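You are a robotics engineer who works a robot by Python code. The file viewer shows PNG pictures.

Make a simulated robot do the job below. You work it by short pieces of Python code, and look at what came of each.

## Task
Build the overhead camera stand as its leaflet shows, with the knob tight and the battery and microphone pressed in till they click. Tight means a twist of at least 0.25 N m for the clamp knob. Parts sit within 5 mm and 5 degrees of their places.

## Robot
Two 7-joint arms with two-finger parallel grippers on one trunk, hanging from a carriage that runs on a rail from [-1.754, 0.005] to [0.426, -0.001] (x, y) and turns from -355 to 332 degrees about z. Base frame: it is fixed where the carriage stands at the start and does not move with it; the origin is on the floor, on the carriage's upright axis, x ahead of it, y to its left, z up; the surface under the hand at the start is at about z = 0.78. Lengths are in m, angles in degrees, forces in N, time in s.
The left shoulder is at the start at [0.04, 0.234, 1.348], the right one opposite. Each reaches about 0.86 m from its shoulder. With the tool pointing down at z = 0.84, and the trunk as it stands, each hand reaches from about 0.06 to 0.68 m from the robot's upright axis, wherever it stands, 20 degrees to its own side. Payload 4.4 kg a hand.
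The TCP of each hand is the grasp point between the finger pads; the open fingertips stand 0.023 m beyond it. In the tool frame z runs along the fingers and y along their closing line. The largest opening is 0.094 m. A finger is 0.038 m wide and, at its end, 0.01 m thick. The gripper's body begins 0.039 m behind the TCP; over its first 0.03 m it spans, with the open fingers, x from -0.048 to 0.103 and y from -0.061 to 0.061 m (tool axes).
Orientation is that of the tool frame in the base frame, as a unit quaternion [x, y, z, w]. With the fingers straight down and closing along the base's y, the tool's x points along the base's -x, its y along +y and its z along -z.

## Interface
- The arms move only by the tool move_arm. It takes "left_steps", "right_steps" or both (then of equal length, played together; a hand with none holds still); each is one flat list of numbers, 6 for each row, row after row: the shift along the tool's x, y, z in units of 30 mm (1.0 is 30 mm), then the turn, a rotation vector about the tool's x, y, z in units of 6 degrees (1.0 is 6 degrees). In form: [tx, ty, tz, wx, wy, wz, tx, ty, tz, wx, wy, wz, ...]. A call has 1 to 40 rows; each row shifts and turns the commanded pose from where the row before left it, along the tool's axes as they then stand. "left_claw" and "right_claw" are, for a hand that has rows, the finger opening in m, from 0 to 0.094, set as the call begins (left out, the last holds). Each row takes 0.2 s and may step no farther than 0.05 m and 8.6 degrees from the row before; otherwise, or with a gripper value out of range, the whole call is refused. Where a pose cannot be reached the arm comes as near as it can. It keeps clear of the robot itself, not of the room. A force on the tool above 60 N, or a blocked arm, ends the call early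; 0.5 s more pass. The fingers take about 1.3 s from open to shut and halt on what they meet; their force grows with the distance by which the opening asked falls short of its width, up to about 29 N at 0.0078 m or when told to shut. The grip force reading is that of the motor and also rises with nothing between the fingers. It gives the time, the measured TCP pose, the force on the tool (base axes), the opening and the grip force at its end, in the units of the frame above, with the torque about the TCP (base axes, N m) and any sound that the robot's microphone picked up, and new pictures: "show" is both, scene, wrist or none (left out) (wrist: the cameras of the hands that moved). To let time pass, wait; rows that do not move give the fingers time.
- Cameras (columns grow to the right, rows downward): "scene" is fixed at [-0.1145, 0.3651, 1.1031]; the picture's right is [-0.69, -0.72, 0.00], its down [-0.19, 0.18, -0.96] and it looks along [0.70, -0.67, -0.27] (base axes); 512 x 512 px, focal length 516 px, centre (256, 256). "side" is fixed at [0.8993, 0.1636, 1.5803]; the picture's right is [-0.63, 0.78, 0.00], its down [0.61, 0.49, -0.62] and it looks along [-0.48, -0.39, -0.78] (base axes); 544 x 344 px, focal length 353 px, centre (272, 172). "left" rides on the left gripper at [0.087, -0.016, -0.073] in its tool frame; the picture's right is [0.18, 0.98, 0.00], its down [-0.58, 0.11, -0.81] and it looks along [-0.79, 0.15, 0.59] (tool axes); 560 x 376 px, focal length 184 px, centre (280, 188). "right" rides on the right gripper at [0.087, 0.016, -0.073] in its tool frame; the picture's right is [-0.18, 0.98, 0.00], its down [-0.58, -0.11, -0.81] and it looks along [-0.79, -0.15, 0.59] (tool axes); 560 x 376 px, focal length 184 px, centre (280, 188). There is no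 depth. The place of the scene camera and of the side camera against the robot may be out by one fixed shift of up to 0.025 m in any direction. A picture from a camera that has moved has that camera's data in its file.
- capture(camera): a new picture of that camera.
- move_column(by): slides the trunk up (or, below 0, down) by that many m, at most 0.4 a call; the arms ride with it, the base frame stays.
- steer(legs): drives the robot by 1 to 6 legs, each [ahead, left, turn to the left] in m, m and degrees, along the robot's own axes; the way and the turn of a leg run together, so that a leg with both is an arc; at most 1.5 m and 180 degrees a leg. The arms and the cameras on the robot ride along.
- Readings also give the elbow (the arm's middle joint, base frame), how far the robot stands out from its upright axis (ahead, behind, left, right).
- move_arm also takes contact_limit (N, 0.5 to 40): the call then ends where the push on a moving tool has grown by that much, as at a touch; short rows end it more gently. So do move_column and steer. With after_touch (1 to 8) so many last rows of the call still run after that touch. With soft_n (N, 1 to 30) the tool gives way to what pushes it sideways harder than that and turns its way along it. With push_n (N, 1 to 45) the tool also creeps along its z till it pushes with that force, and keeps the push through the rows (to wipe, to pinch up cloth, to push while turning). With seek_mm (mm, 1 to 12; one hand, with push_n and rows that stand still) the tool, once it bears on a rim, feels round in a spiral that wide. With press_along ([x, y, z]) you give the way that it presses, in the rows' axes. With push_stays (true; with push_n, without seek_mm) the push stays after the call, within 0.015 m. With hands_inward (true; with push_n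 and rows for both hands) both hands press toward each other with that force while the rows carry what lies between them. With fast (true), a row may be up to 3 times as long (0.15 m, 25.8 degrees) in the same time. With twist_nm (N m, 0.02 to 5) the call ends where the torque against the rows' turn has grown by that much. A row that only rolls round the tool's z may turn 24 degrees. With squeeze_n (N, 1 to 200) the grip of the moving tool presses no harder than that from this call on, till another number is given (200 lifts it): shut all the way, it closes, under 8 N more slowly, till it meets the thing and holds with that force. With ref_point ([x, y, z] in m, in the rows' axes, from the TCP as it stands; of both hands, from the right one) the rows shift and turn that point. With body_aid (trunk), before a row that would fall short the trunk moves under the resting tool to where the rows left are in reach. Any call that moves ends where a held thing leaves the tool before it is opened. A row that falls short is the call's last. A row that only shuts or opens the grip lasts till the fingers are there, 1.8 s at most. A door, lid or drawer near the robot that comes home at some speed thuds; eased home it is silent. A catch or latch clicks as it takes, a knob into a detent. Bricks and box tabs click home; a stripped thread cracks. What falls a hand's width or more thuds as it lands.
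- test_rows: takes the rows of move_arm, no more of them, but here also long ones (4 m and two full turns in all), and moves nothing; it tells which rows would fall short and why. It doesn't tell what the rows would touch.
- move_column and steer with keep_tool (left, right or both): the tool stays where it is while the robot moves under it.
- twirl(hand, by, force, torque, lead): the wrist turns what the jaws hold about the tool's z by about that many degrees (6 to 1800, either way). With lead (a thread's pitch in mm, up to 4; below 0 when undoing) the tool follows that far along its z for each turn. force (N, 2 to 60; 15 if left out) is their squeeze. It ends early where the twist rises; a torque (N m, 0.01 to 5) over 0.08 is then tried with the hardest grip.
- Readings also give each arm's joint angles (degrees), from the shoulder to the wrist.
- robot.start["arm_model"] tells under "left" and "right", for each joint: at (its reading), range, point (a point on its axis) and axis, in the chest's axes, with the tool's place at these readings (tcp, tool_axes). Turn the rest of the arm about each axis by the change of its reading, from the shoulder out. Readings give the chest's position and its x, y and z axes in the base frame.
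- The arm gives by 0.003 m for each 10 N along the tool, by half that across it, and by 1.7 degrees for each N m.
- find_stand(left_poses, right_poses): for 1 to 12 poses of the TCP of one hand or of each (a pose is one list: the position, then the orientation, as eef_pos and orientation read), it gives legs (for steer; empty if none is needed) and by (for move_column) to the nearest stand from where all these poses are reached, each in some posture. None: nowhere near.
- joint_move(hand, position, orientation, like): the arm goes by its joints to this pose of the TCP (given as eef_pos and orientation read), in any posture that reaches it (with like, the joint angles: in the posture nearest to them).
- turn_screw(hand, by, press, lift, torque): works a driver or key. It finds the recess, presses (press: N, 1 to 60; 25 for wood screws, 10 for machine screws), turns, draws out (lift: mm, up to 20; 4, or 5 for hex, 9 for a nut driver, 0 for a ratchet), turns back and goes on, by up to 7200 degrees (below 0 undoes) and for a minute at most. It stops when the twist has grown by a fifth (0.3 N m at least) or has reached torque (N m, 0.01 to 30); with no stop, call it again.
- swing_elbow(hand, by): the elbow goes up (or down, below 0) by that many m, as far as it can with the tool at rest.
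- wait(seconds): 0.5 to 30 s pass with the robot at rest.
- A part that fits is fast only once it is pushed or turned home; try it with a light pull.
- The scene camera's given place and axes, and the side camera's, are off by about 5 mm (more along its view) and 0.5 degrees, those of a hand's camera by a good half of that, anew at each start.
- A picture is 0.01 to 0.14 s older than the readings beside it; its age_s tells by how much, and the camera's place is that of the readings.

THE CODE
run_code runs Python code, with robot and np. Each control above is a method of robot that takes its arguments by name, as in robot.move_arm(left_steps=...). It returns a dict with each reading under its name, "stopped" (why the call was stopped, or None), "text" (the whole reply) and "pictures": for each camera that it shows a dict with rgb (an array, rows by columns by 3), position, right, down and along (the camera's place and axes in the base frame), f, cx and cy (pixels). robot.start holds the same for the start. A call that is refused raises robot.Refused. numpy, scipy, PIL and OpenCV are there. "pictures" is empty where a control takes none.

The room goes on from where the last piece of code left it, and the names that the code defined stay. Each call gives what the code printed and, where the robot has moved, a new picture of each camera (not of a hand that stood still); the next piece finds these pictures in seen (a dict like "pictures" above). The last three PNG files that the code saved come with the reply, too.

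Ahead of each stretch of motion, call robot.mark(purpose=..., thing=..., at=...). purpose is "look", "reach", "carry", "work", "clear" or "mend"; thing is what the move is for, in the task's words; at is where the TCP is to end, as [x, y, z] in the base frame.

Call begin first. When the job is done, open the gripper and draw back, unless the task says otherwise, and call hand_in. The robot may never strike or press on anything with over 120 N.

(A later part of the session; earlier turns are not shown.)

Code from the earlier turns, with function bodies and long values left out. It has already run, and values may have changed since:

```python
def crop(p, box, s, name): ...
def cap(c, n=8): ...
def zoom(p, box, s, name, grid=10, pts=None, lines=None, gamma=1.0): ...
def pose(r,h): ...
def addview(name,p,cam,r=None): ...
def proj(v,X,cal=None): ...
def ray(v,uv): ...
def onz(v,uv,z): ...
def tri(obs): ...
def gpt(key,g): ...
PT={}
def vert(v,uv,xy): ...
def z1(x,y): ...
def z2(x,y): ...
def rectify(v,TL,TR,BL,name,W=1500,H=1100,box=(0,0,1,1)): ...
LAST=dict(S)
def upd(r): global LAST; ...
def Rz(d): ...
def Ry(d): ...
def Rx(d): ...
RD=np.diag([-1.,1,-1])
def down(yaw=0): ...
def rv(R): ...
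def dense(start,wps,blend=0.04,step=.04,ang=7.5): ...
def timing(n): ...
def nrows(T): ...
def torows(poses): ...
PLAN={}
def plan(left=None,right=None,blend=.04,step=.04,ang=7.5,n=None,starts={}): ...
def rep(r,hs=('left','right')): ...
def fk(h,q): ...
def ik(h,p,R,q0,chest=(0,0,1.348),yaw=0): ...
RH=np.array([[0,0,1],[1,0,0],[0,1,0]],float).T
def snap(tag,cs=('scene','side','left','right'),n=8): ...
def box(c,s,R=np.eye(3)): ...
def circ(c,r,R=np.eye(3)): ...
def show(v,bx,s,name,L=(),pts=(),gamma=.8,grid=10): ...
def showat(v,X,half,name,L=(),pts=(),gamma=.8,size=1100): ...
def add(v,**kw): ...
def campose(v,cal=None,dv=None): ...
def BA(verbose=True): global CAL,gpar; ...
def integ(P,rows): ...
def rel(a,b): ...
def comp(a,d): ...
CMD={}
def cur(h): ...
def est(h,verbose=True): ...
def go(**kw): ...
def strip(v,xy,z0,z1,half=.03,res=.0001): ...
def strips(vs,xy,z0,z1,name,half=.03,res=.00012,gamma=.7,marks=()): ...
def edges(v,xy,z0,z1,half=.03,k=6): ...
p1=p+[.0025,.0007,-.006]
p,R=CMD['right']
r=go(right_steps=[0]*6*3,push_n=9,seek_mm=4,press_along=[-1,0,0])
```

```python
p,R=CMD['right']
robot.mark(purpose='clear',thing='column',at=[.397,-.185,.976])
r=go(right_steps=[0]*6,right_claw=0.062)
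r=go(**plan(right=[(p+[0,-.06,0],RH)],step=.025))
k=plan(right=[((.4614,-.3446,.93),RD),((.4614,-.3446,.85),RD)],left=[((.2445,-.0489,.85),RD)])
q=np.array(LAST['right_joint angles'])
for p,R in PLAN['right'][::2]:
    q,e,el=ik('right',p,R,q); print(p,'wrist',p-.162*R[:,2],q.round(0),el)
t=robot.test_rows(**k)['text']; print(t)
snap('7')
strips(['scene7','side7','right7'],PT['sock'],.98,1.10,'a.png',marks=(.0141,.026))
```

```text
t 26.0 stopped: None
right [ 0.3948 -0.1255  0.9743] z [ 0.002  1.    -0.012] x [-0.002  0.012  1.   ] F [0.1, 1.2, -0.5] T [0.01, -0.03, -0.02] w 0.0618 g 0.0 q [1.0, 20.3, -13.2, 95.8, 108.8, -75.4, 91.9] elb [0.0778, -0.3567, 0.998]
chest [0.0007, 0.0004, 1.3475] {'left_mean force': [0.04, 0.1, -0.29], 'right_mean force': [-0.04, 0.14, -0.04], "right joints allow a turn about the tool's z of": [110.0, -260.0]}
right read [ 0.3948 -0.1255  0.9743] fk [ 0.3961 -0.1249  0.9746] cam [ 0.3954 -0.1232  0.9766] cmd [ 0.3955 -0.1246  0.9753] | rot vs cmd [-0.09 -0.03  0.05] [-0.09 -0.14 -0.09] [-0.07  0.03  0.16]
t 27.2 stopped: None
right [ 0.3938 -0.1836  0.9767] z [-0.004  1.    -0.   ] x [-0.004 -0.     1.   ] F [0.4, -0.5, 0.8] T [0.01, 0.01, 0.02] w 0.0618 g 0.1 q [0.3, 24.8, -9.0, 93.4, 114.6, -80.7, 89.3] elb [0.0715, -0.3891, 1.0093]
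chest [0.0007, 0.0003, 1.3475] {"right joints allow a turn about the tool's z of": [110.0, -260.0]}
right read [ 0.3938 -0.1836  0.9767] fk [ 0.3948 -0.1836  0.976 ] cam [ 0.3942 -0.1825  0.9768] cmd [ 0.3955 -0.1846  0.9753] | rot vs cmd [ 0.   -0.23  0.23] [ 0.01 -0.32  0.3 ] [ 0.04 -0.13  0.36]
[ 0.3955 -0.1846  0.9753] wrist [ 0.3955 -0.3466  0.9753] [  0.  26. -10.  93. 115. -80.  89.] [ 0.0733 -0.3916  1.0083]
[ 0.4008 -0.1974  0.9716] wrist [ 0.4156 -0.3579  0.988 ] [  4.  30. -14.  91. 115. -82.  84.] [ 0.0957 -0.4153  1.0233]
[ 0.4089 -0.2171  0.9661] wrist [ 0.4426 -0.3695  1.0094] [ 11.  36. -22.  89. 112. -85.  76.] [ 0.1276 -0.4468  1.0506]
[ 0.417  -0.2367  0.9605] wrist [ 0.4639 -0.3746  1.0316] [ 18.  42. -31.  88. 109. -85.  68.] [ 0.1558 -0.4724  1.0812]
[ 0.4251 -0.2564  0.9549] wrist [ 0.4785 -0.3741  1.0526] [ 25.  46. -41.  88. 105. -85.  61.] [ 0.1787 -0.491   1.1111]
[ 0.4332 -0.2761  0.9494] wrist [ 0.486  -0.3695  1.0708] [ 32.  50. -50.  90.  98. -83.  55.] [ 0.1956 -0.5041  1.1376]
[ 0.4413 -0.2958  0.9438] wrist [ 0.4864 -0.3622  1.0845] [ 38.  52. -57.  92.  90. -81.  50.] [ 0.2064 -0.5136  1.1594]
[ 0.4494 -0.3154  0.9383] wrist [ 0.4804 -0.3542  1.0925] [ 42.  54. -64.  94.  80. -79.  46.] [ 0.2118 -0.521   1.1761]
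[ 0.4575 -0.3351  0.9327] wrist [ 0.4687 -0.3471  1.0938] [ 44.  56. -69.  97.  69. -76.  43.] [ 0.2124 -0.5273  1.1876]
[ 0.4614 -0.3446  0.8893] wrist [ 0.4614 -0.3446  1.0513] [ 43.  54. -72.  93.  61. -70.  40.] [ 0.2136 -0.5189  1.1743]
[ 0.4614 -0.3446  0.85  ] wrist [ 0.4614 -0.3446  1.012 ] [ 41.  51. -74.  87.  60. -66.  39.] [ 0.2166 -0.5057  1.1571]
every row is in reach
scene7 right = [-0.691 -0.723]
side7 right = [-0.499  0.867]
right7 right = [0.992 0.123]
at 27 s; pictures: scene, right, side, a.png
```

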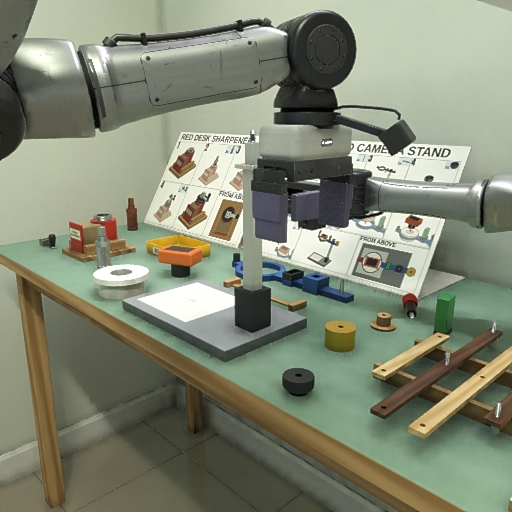

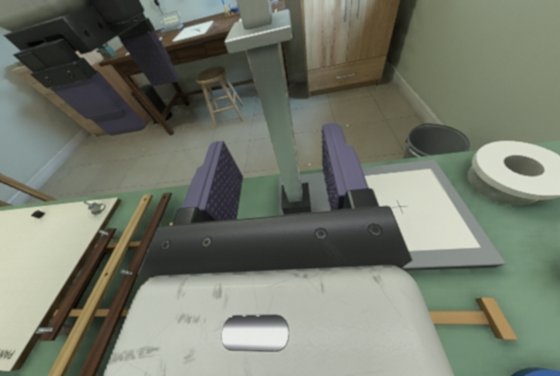

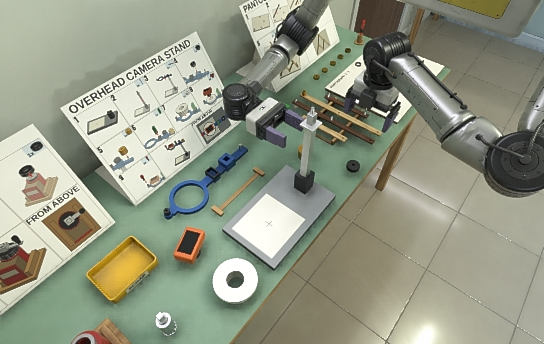

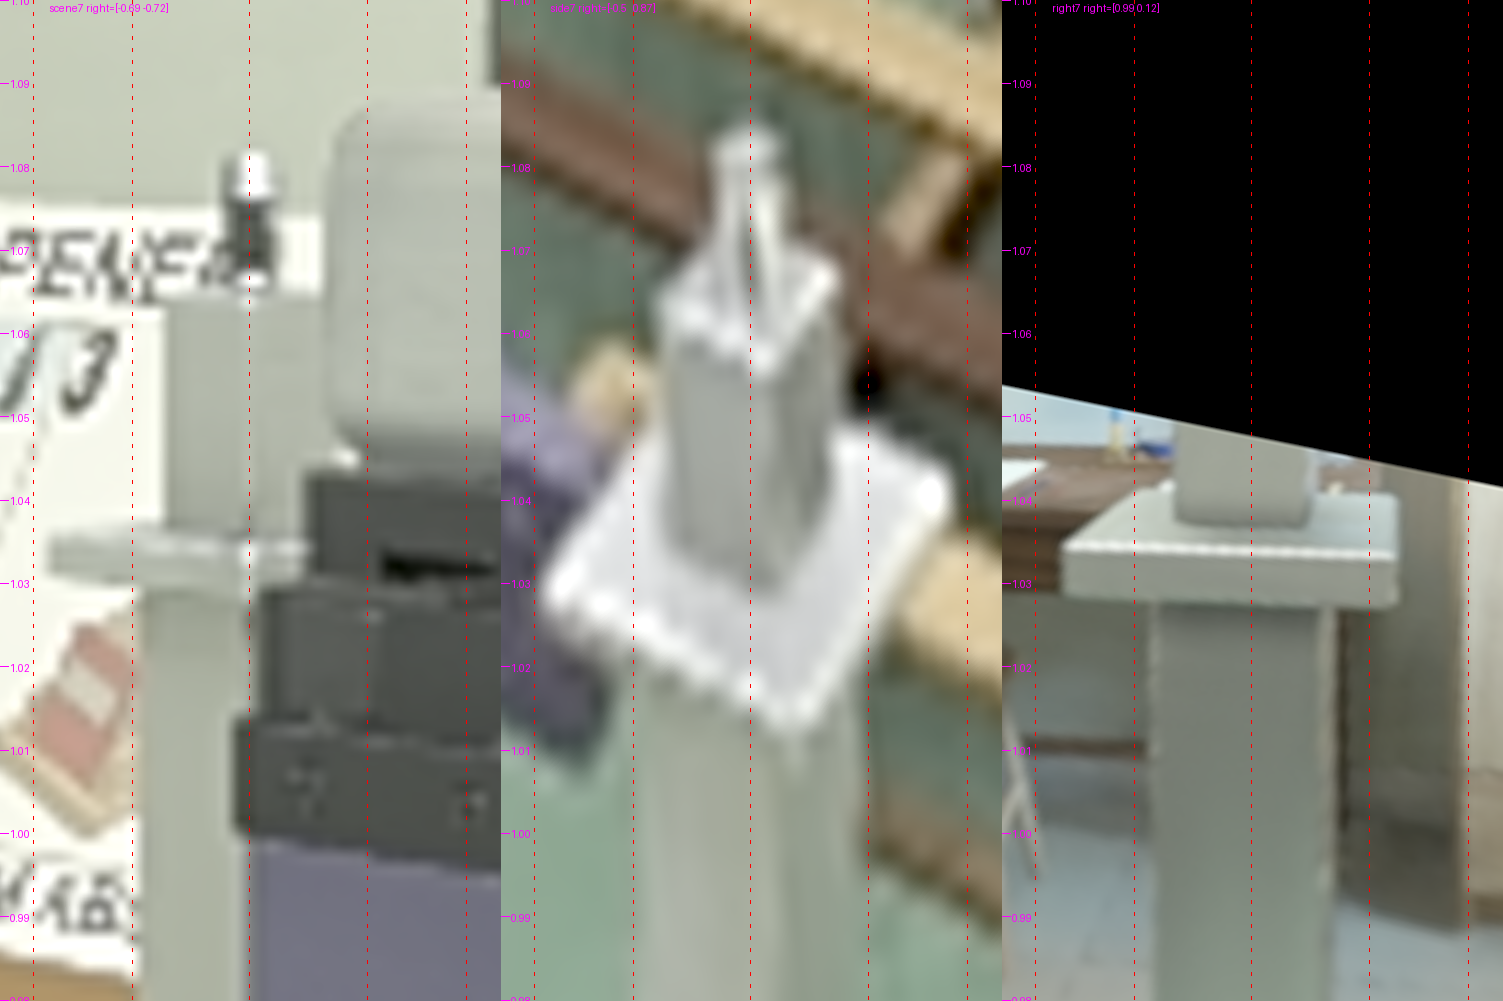

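```python
robot.mark(purpose='reach',thing='arm (and clamp knob)',at=[.4614,-.3446,.807])
r=go(**k,left_claw=0.062)
snap('8')
show('right8',(80,0,480,240),4,'a.png',pts=list(PT.values()))
show('left8',(80,0,480,240),4,'b.png',pts=list(PT.values()),L=circ(PT['knob'],.019)+circ(PT['cw'],.022))
strips(['scene8','side8'],PT['sock'],.98,1.10,'c.png',marks=(.0141,.026))
```

```text
t 31.7 stopped: None
left [ 0.2461 -0.0487  0.852 ] z [ 0.    -0.002 -1.   ] x [-1.  0. -0.] F [-0.2, -0.1, 0.5] T [-0.01, 0.02, -0.01] w 0.062 g 0.0 q [44.8, 9.6, -104.7, 103.3, 41.1, -82.9, 103.1] elb [0.2985, 0.2663, 1.0779]
right [ 0.4615 -0.3435  0.8494] z [ 0.002  0.002 -1.   ] x [-1.     0.    -0.002] F [0.0, -0.3, 0.2] T [0.03, -0.02, -0.02] w 0.0618 g 0.0 q [22.2, 42.5, -42.0, 87.1, 46.8, -79.9, 27.8] elb [0.1721, -0.4738, 1.0871]
chest [0.0004, 0.001, 1.35] {"left joints allow a turn about the tool's z of": [310.0, -130.0], "right joints allow a turn about the tool's z of": [200.0, -210.0]}
left read [ 0.2461 -0.0487  0.852 ] fk [ 0.2453 -0.0486  0.8538] cam [ 0.2445 -0.0487  0.8504] cmd [ 0.2445 -0.0489  0.85  ] | rot vs cmd [-0.11  0.    0.  ] [0.05 0.04 0.04] [-0.07  0.05  0.11]
right read [ 0.4615 -0.3435  0.8494] fk [ 0.4624 -0.3436  0.8517] cam [ 0.4623 -0.3427  0.8494] cmd [ 0.4614 -0.3446  0.85  ] | rot vs cmd [ 0.11 -0.11 -0.  ] [ 0.12 -0.15 -0.07] [-0.09 -0.07 -0.12]
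scene8 right = [-0.691 -0.723]
side8 right = [-0.499  0.867]
at 32 s; pictures: scene, right, left, side, a.png, b.png, c.png
```

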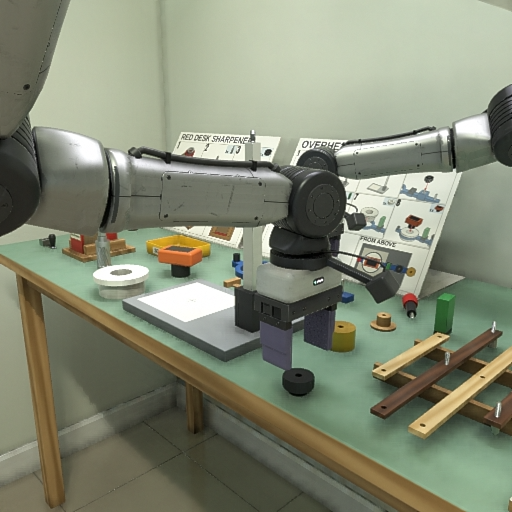

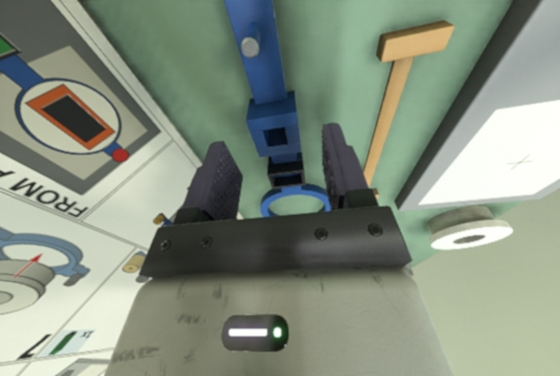

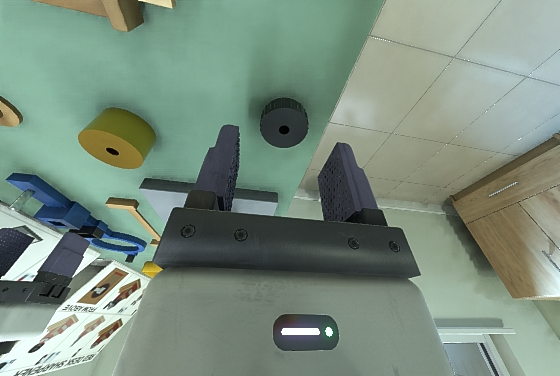

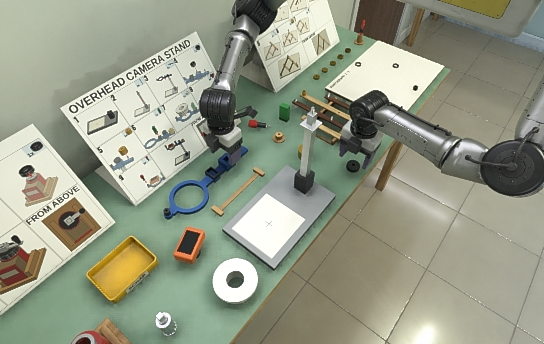

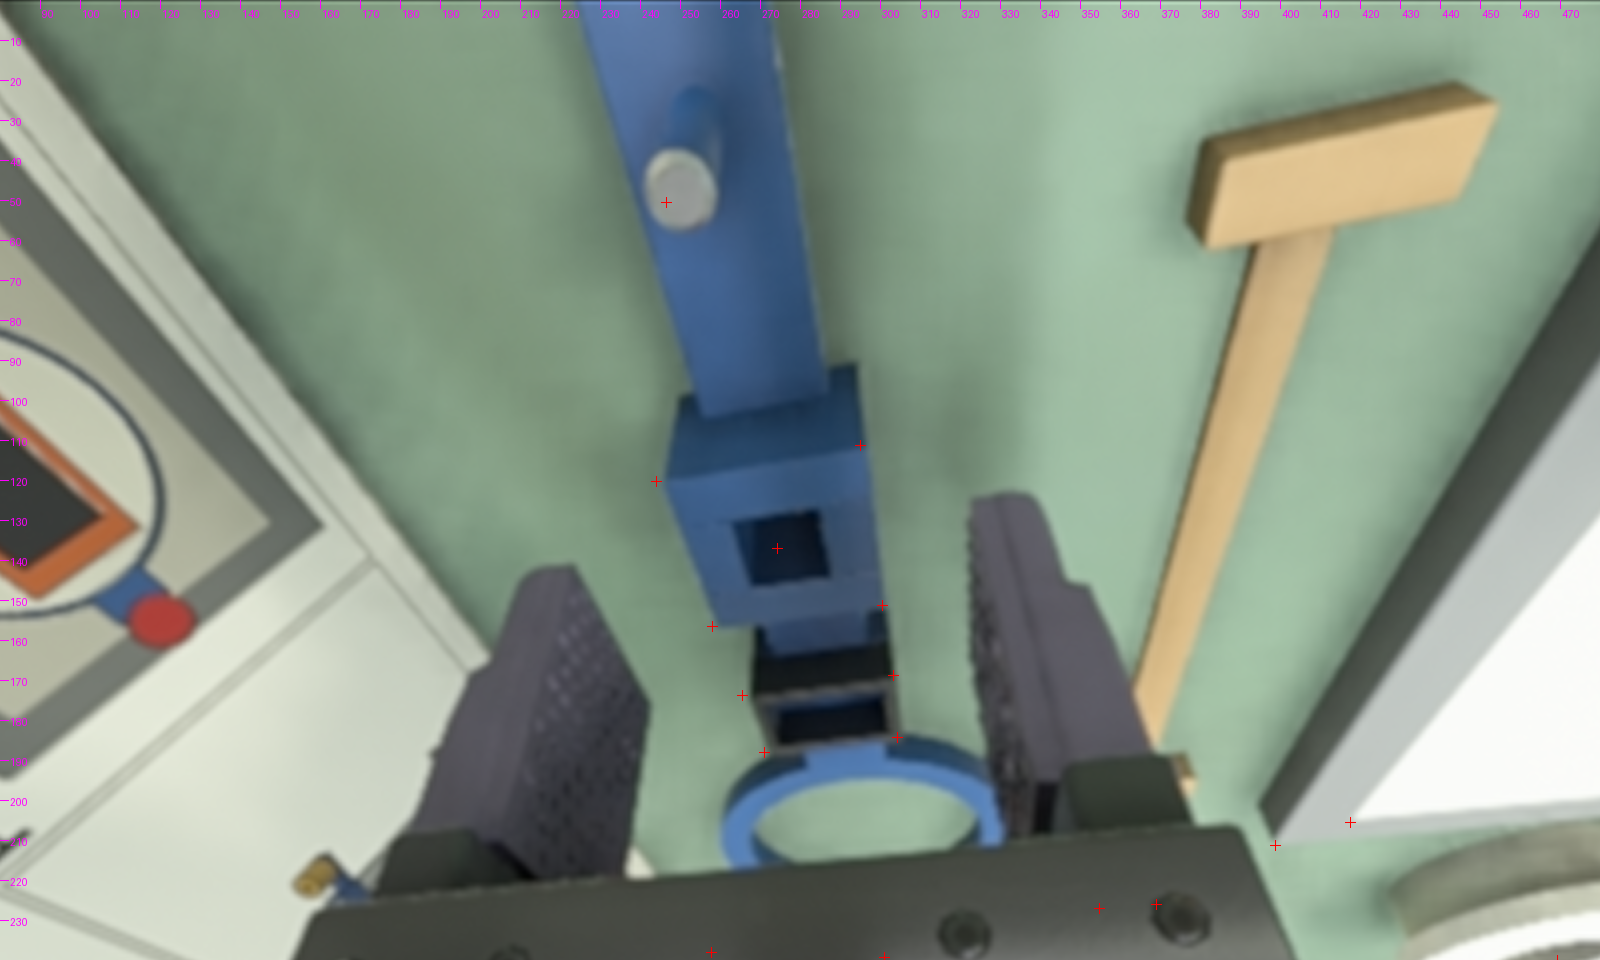

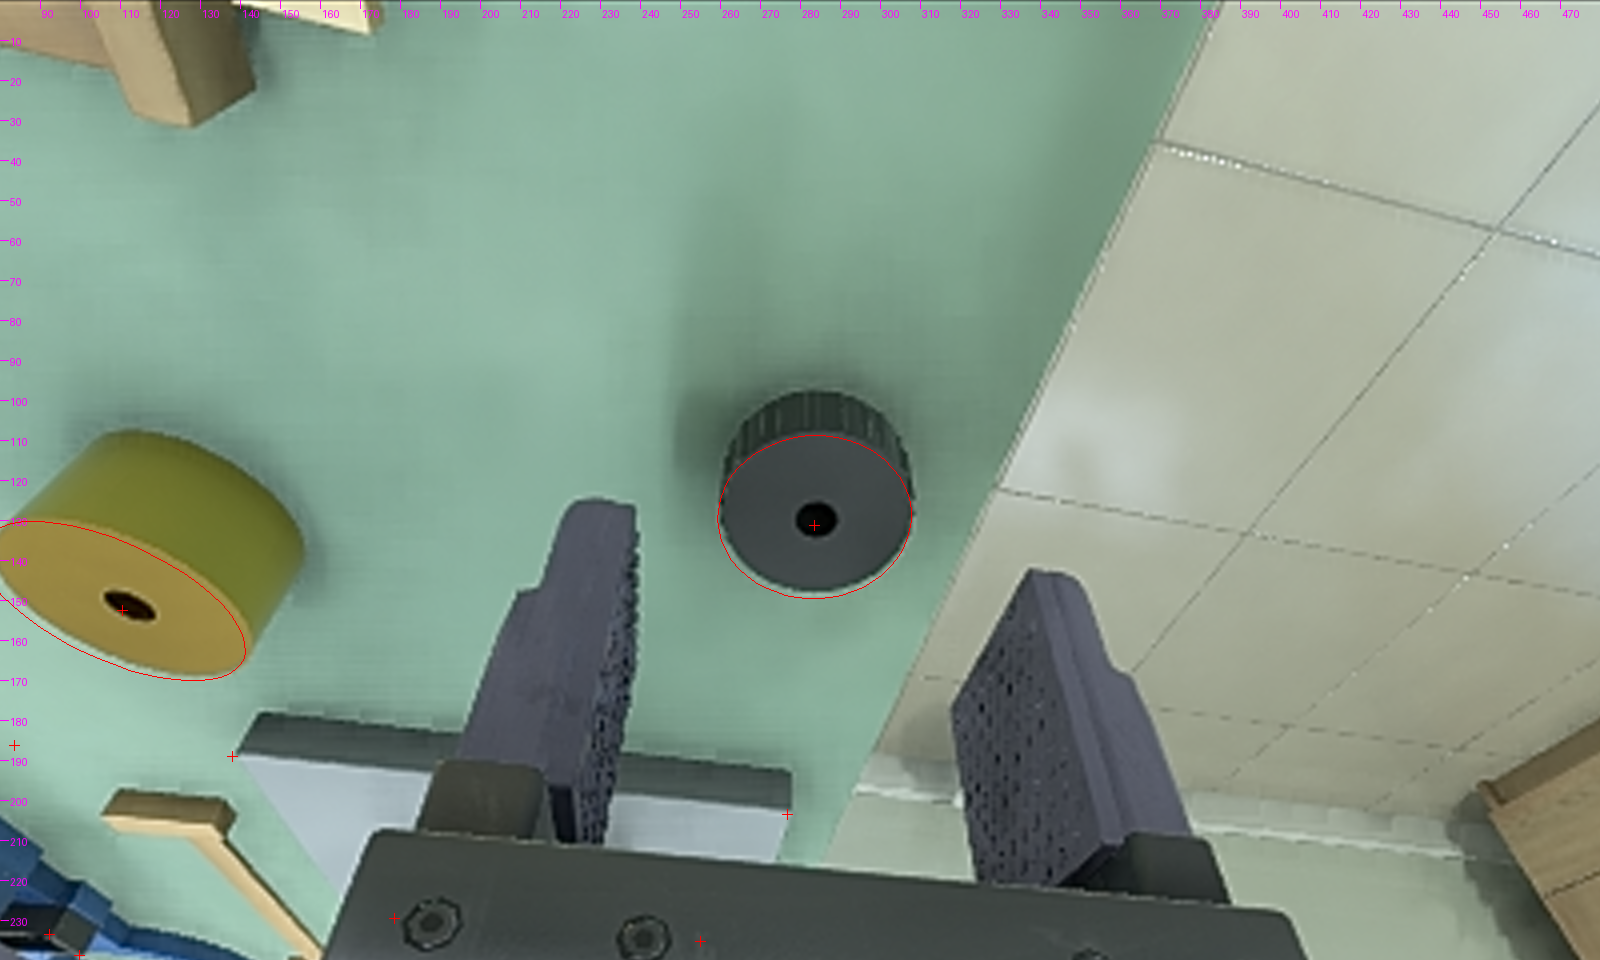

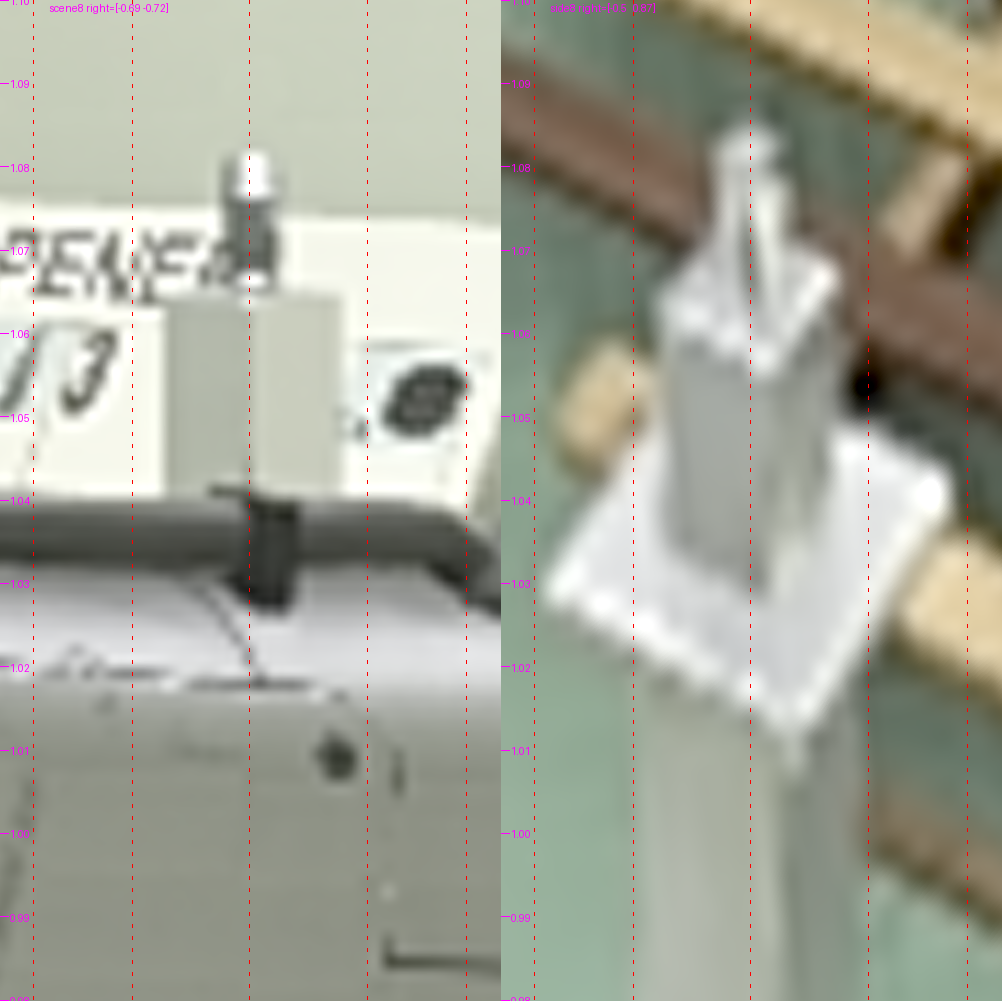

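```python
add('right8',hubA=(246,120.5),hubB=(296.5,111),hubC=(301.25,151.75),hubD=(259.5,156.75),hub=(275.9,137.5),pin=(250.25,48.25),bsA=(267.75,174),bsB=(303.75,169.5),bsC=(305.5,184.5),bsD=(272.25,187.75),bD=(399.25,211.5),pD=(417.75,205.5))
add('left8',knob=(284.1,130),cw=(112.5,151.5),bA=(138.75,188.5),bB=(278,202.75))
BA(['hub','hubA','hubB','hubC','hubD','pin','bsA','bsB','bsC','bsD','micS','knob','cw','sock','bA','bB','bC','bD','ring'])
h=PT['hub']; kn=PT['knob']
r=go(**plan(right=[((h[0],h[1],.807),RD)],left=[((kn[0],kn[1],.8075),RD)],step=.02))
r=go(right_steps=[0]*6,left_steps=[0]*6,right_claw=0.0,left_claw=0.0)
snap('9')
show('right9',(180,20,380,230),6,'a.png',pts=list(PT.values()),gamma=.6)
show('left9',(200,100,360,230),8,'b.png',pts=list(PT.values()),L=circ(PT['knob'],.019),gamma=.6)
```

```text
left0 [ 0.3 -0.2 -0.1] [-0.    0.08 -0.01]
left1 [-0.3 -0.2  0.1] [ 0.   -0.03  0.  ]
left8 [-0.2  0.5 -0.1] [-0.05 -0.04  0.02]
right0 [ 0.3 -0.1  0.3] [-0.01 -0.05  0.02]
right1 [ 0.   0.1 -0.4] [-0.02  0.04  0.07]
right8 [-0.7 -0.2 -0.2] [ 0.03 -0.01 -0.03]
rms 0.6762635893322323 g [ 0.018   0.0228  0.0256  0.0391  0.0214 -0.0472]
scene [ -3.525    1.08   -12.4083] [-0.2557  0.1877  0.0163]
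side [ 5.8617 -1.1512 -4.8318] [-0.0719  0.1484 -0.0284]
left [-1.9376 -3.9157 -1.73  ] [-0.2936 -0.19   -0.2968]
right [ 2.4703 -1.3192  0.6983] [-0.0588 -0.1782  0.1773]
hub [ 0.4621 -0.3444  0.8088] [-0.2  0.1  0.   0.2 -0.  -0.1  0.3 -0.1  0.1  0.1 -0.1 -0.3]
hubA [ 0.4445 -0.362   0.8083] [ 0.3  0.3 -0.  -0.2  0.2 -0.2 -0.   0.2  0.1 -0.1 -0.1 -0. ]
hubB [ 0.4445 -0.3265  0.8081] [ 0.1 -0.1  0.3 -0.5  0.1  0.1 -0.1  0.1 -0.  -0.1  0.   0.4]
hubC [ 0.4805 -0.3267  0.8085] [-0.3 -0.4 -0.1  0.1  0.   0.9 -0.3  0.   0.2 -0.2]
hubD [ 0.4796 -0.3623  0.8085] [-0.  -0.3 -0.3 -0.2  0.1  0.  -0.   0. ]
pin [ 0.4027 -0.344   0.8173] [ 0.5 -0.2 -0.2  0.1 -0.1 -0.2 -0.   0.1]
bsA [ 0.5081 -0.3628  0.8036] [ 0.1 -0.5  0.6  0.5 -0.2  0.2  0.1  0.  -0.5 -0.1]
bsB [ 0.5088 -0.3265  0.8029] [-0.2 -0.   0.5  0.4  0.2  0.  -0.5  0.5  0.3 -0.3]
bsC [ 0.5327 -0.3272  0.8035] [ 0.   0.1  0.1 -0.3 -0.1  0.2 -0.1 -0. ]
bsD [ 0.5322 -0.3633  0.8036] [ 0.2 -0.7 -0.1  0.2 -0.3  0.   0.1 -0.3 -0.1  0.3]
micS [ 0.6859 -0.3461  0.806 ] [-0.4  0.7  0.2  0.1  0.2  0.2  0.2  0.7]
knob [ 0.245  -0.0489  0.8003] [-0.2 -0.1  0.   0.1  0.1  0.1]
cw [ 0.2873 -0.1875  0.8085] [ 0.1  0.2 -0.1  0.1  0.1 -0.  -0.2  0. ]
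sock [ 0.3966 -0.1174  0.8567] [ 0.2  0.1 -0.2 -0.2 -0.2 -0.2]
bA [ 0.3618 -0.2013  0.7958] [-0.2 -0.1  0.2  0.1 -0.   0.2  0.2 -0.1]
bB [ 0.3623 -0.0331  0.7957] [ 0.1 -0.1 -0.2 -0.   0.  -0.3 -0.2  0.1]
bC [ 0.6317 -0.0342  0.7956] [ 0.   0.1  0.1 -0.   0.  -0.1]
bD [ 0.6318 -0.2019  0.7957] [-0.   0.1  0.2  0.5  0.1  0.1  0.4  0.3  0.  -0.1]
ring [ 0.7127 -0.081   0.8169] [0.1 0.  0.1 0.2 0.2 0.1]
t 32.8 stopped: None
left [ 0.2427 -0.0481  0.8084] z [ 0.    -0.002 -1.   ] x [-1.  0. -0.] F [-0.6, 0.2, 0.6] T [0.01, -0.01, 0.03] w 0.062 g 0.0 q [41.5, 8.8, -106.0, 96.2, 38.3, -77.9, 100.5] elb [0.2835, 0.2616, 1.0601]
right [ 0.4626 -0.3451  0.8056] z [-0.     0.004 -1.   ] x [-1.    -0.008 -0.   ] F [-0.1, -0.8, 0.0] T [0.01, -0.02, -0.02] w 0.0618 g 0.0 q [21.7, 39.2, -43.3, 79.3, 45.1, -74.7, 24.4] elb [0.1732, -0.4542, 1.073]
chest [0.0004, 0.0011, 1.35] {"left joints allow a turn about the tool's z of": [300.0, -130.0], "right joints allow a turn about the tool's z of": [200.0, -210.0]}
left read [ 0.2427 -0.0481  0.8084] fk [ 0.2431 -0.0483  0.8097] cam [ 0.2426 -0.0506  0.8072] cmd [ 0.245  -0.0489  0.8075] | rot vs cmd [-0.11  0.    0.  ] [ 0.09  0.02 -0.05] [-0.16 -0.   -0.08]
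right read [ 0.4626 -0.3451  0.8056] fk [ 0.4615 -0.344   0.8073] cam [ 0.4635 -0.3443  0.8064] cmd [ 0.4621 -0.3444  0.807 ] | rot vs cmd [ 0.23 -0.    0.46] [0.13 0.14 0.38] [0.   0.02 0.44]
t 33.7 stopped: None
left [ 0.2443 -0.0498  0.8079] z [ 0.    -0.002 -1.   ] x [-1.  0. -0.] F [-0.7, -0.1, 0.9] T [0.0, 0.0, 0.02] w 0.0359 g 29.4 q [41.5, 8.8, -105.9, 96.2, 38.3, -77.8, 100.4] elb [0.2835, 0.2616, 1.0601]
right [ 0.4628 -0.3456  0.8056] z [ 0.  0. -1.] x [-1.    -0.006 -0.   ] F [0.0, 0.2, 0.6] T [-0.01, 0.01, -0.06] w 0.036 g 28.3 q [21.8, 39.2, -43.3, 79.3, 45.0, -74.7, 24.5] elb [0.1732, -0.4542, 1.073]
chest [0.0004, 0.001, 1.35] {'left_mean force': [-0.08, -0.01, 0.12], 'right_mean force': [-0.06, -0.17, 0.06], "left joints allow a turn about the tool's z of": [300.0, -130.0], "right joints allow a turn about the tool's z of": [200.0, -210.0]}
left read [ 0.2443 -0.0498  0.8079] fk [ 0.2436 -0.0491  0.8102] cam [ 0.2439 -0.0503  0.8076] cmd [ 0.245  -0.0489  0.8075] | rot vs cmd [-0.11  0.    0.  ] [-0.08  0.02 -0.07] [ 0.02  0.01 -0.18]
right read [ 0.4628 -0.3456  0.8056] fk [ 0.4626 -0.3444  0.8081] cam [ 0.4621 -0.3433  0.8064] cmd [ 0.4621 -0.3444  0.807 ] | rot vs cmd [-0.   -0.    0.34] [ 0.04 -0.01  0.31] [-0.02  0.05  0.31]
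at 34 s; pictures: scene, right, left, side, a.png, b.png
```

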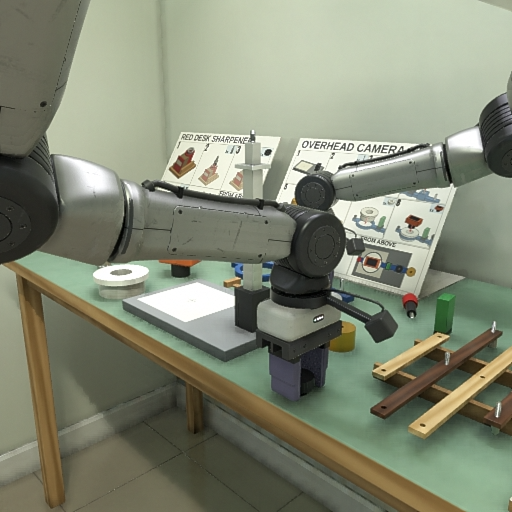

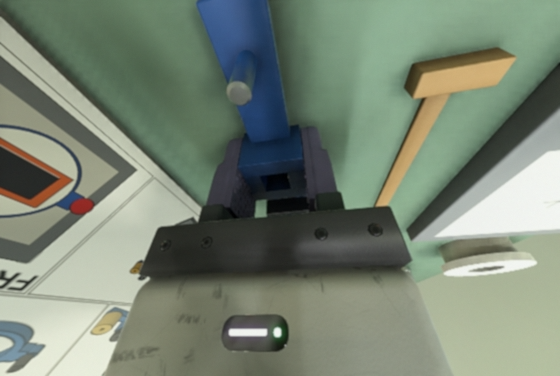

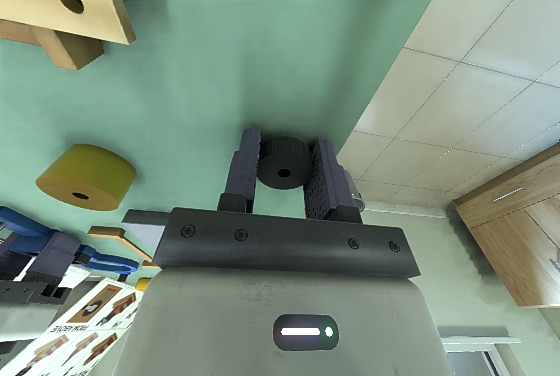

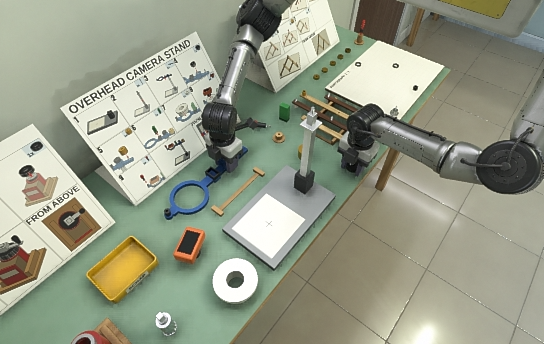

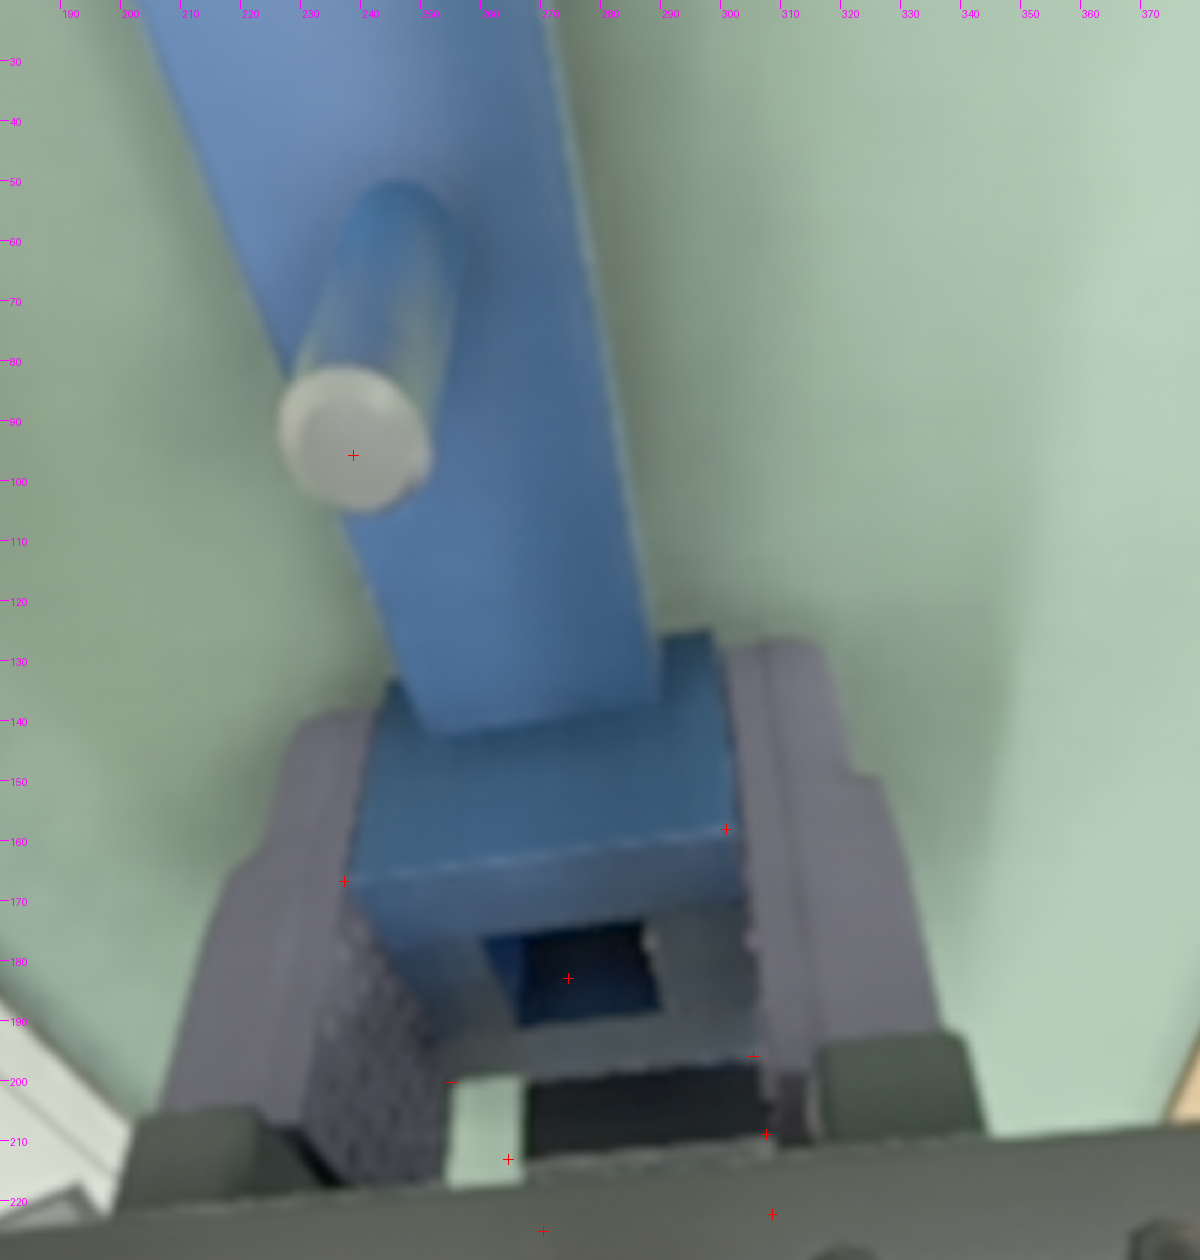

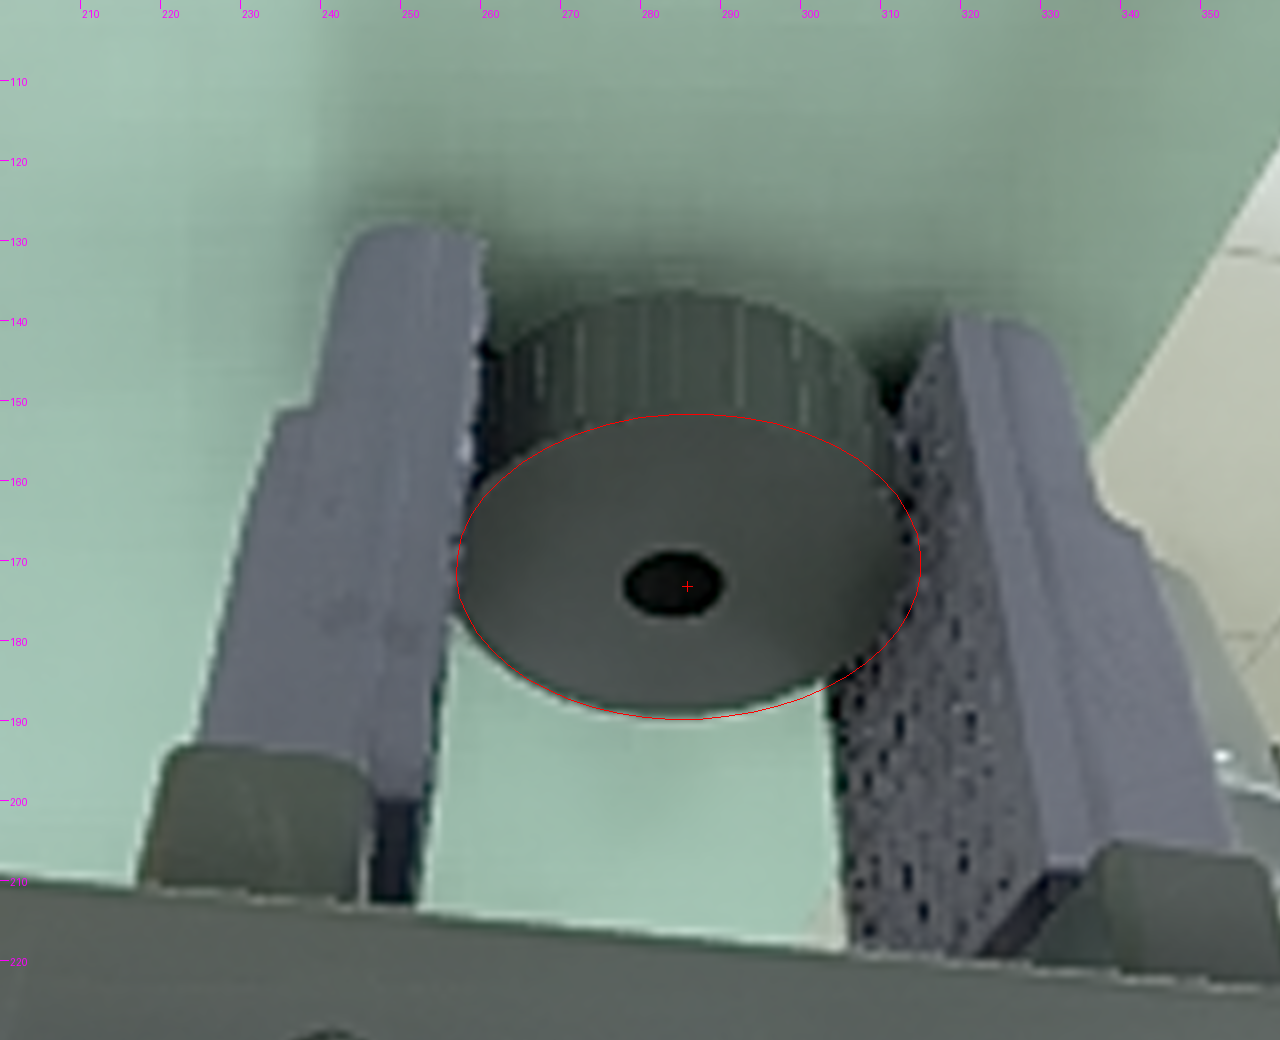

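```python
AX=np.array([.3963,-.1177])
robot.mark(purpose='carry',thing='arm',at=[AX[0],AX[1],1.062])
h=CMD['right'][0]; kn=CMD['left'][0]
k=plan(right=[((h[0],h[1],.90),RD),((.44,-.27,1.128),RD),((AX[0],AX[1],1.128),RD),((AX[0],AX[1],1.113),RD)],left=[((kn[0],kn[1],.88),RD),((.24,.015,1.135),RD)])
t=robot.test_rows(**k)['text']; print(t)
if 'every row is in reach' in t:
    r=go(**k)
    snap('10')
    strips(['scene10','side10'],AX,1.02,1.15,'a.png',marks=(.0106,.0255),half=.04)
    show('right10',(180,20,380,230),6,'b.png',gamma=.6,L=box((*AX,1.0325),(.036,.036,.006))+box((*AX,1.05),(.015,.015,.029)))
```

```text
every row is in reach
t 37.2 stopped: None
left [0.241  0.0152 1.1365] z [-0.002 -0.002 -1.   ] x [-1.     0.     0.002] F [0.4, 0.0, -0.3] T [-0.01, 0.01, -0.02] w 0.0359 g 29.1 q [76.3, 14.6, -90.4, 140.1, 78.5, -97.6, 124.8] elb [0.4021, 0.2962, 1.2608]
right [ 0.3962 -0.1169  1.1131] z [-0.006 -0.    -1.   ] x [-1.    -0.006  0.006] F [-0.2, -0.5, -2.0] T [-0.03, 0.13, 0.04] w 0.036 g 28.7 q [67.2, 37.1, -77.3, 124.8, 74.5, -99.0, 84.2] elb [0.3344, -0.4361, 1.2331]
chest [0.0002, 0.001, 1.3501] {"left joints allow a turn about the tool's z of": [300.0, -50.0], "right joints allow a turn about the tool's z of": [90.0, -260.0]}
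left read [0.241  0.0152 1.1365] fk [0.2397 0.0158 1.1382] cam [0.2393 0.0156 1.1364] cmd [0.24  0.015 1.135] | rot vs cmd [-0.11  0.11 -0.  ] [-0.04  0.06  0.03] [-0.14 -0.05 -0.13]
right read [ 0.3962 -0.1169  1.1131] fk [ 0.3949 -0.1169  1.1145] cam [ 0.3973 -0.116   1.1131] cmd [ 0.3963 -0.1177  1.113 ] | rot vs cmd [-0.    0.34  0.34] [-0.02  0.27  0.28] [0.02 0.09 0.34]
scene10 right = [-0.691 -0.723]
side10 right = [-0.497  0.868]
at 37 s; pictures: scene, right, left, side, a.png, b.png
```

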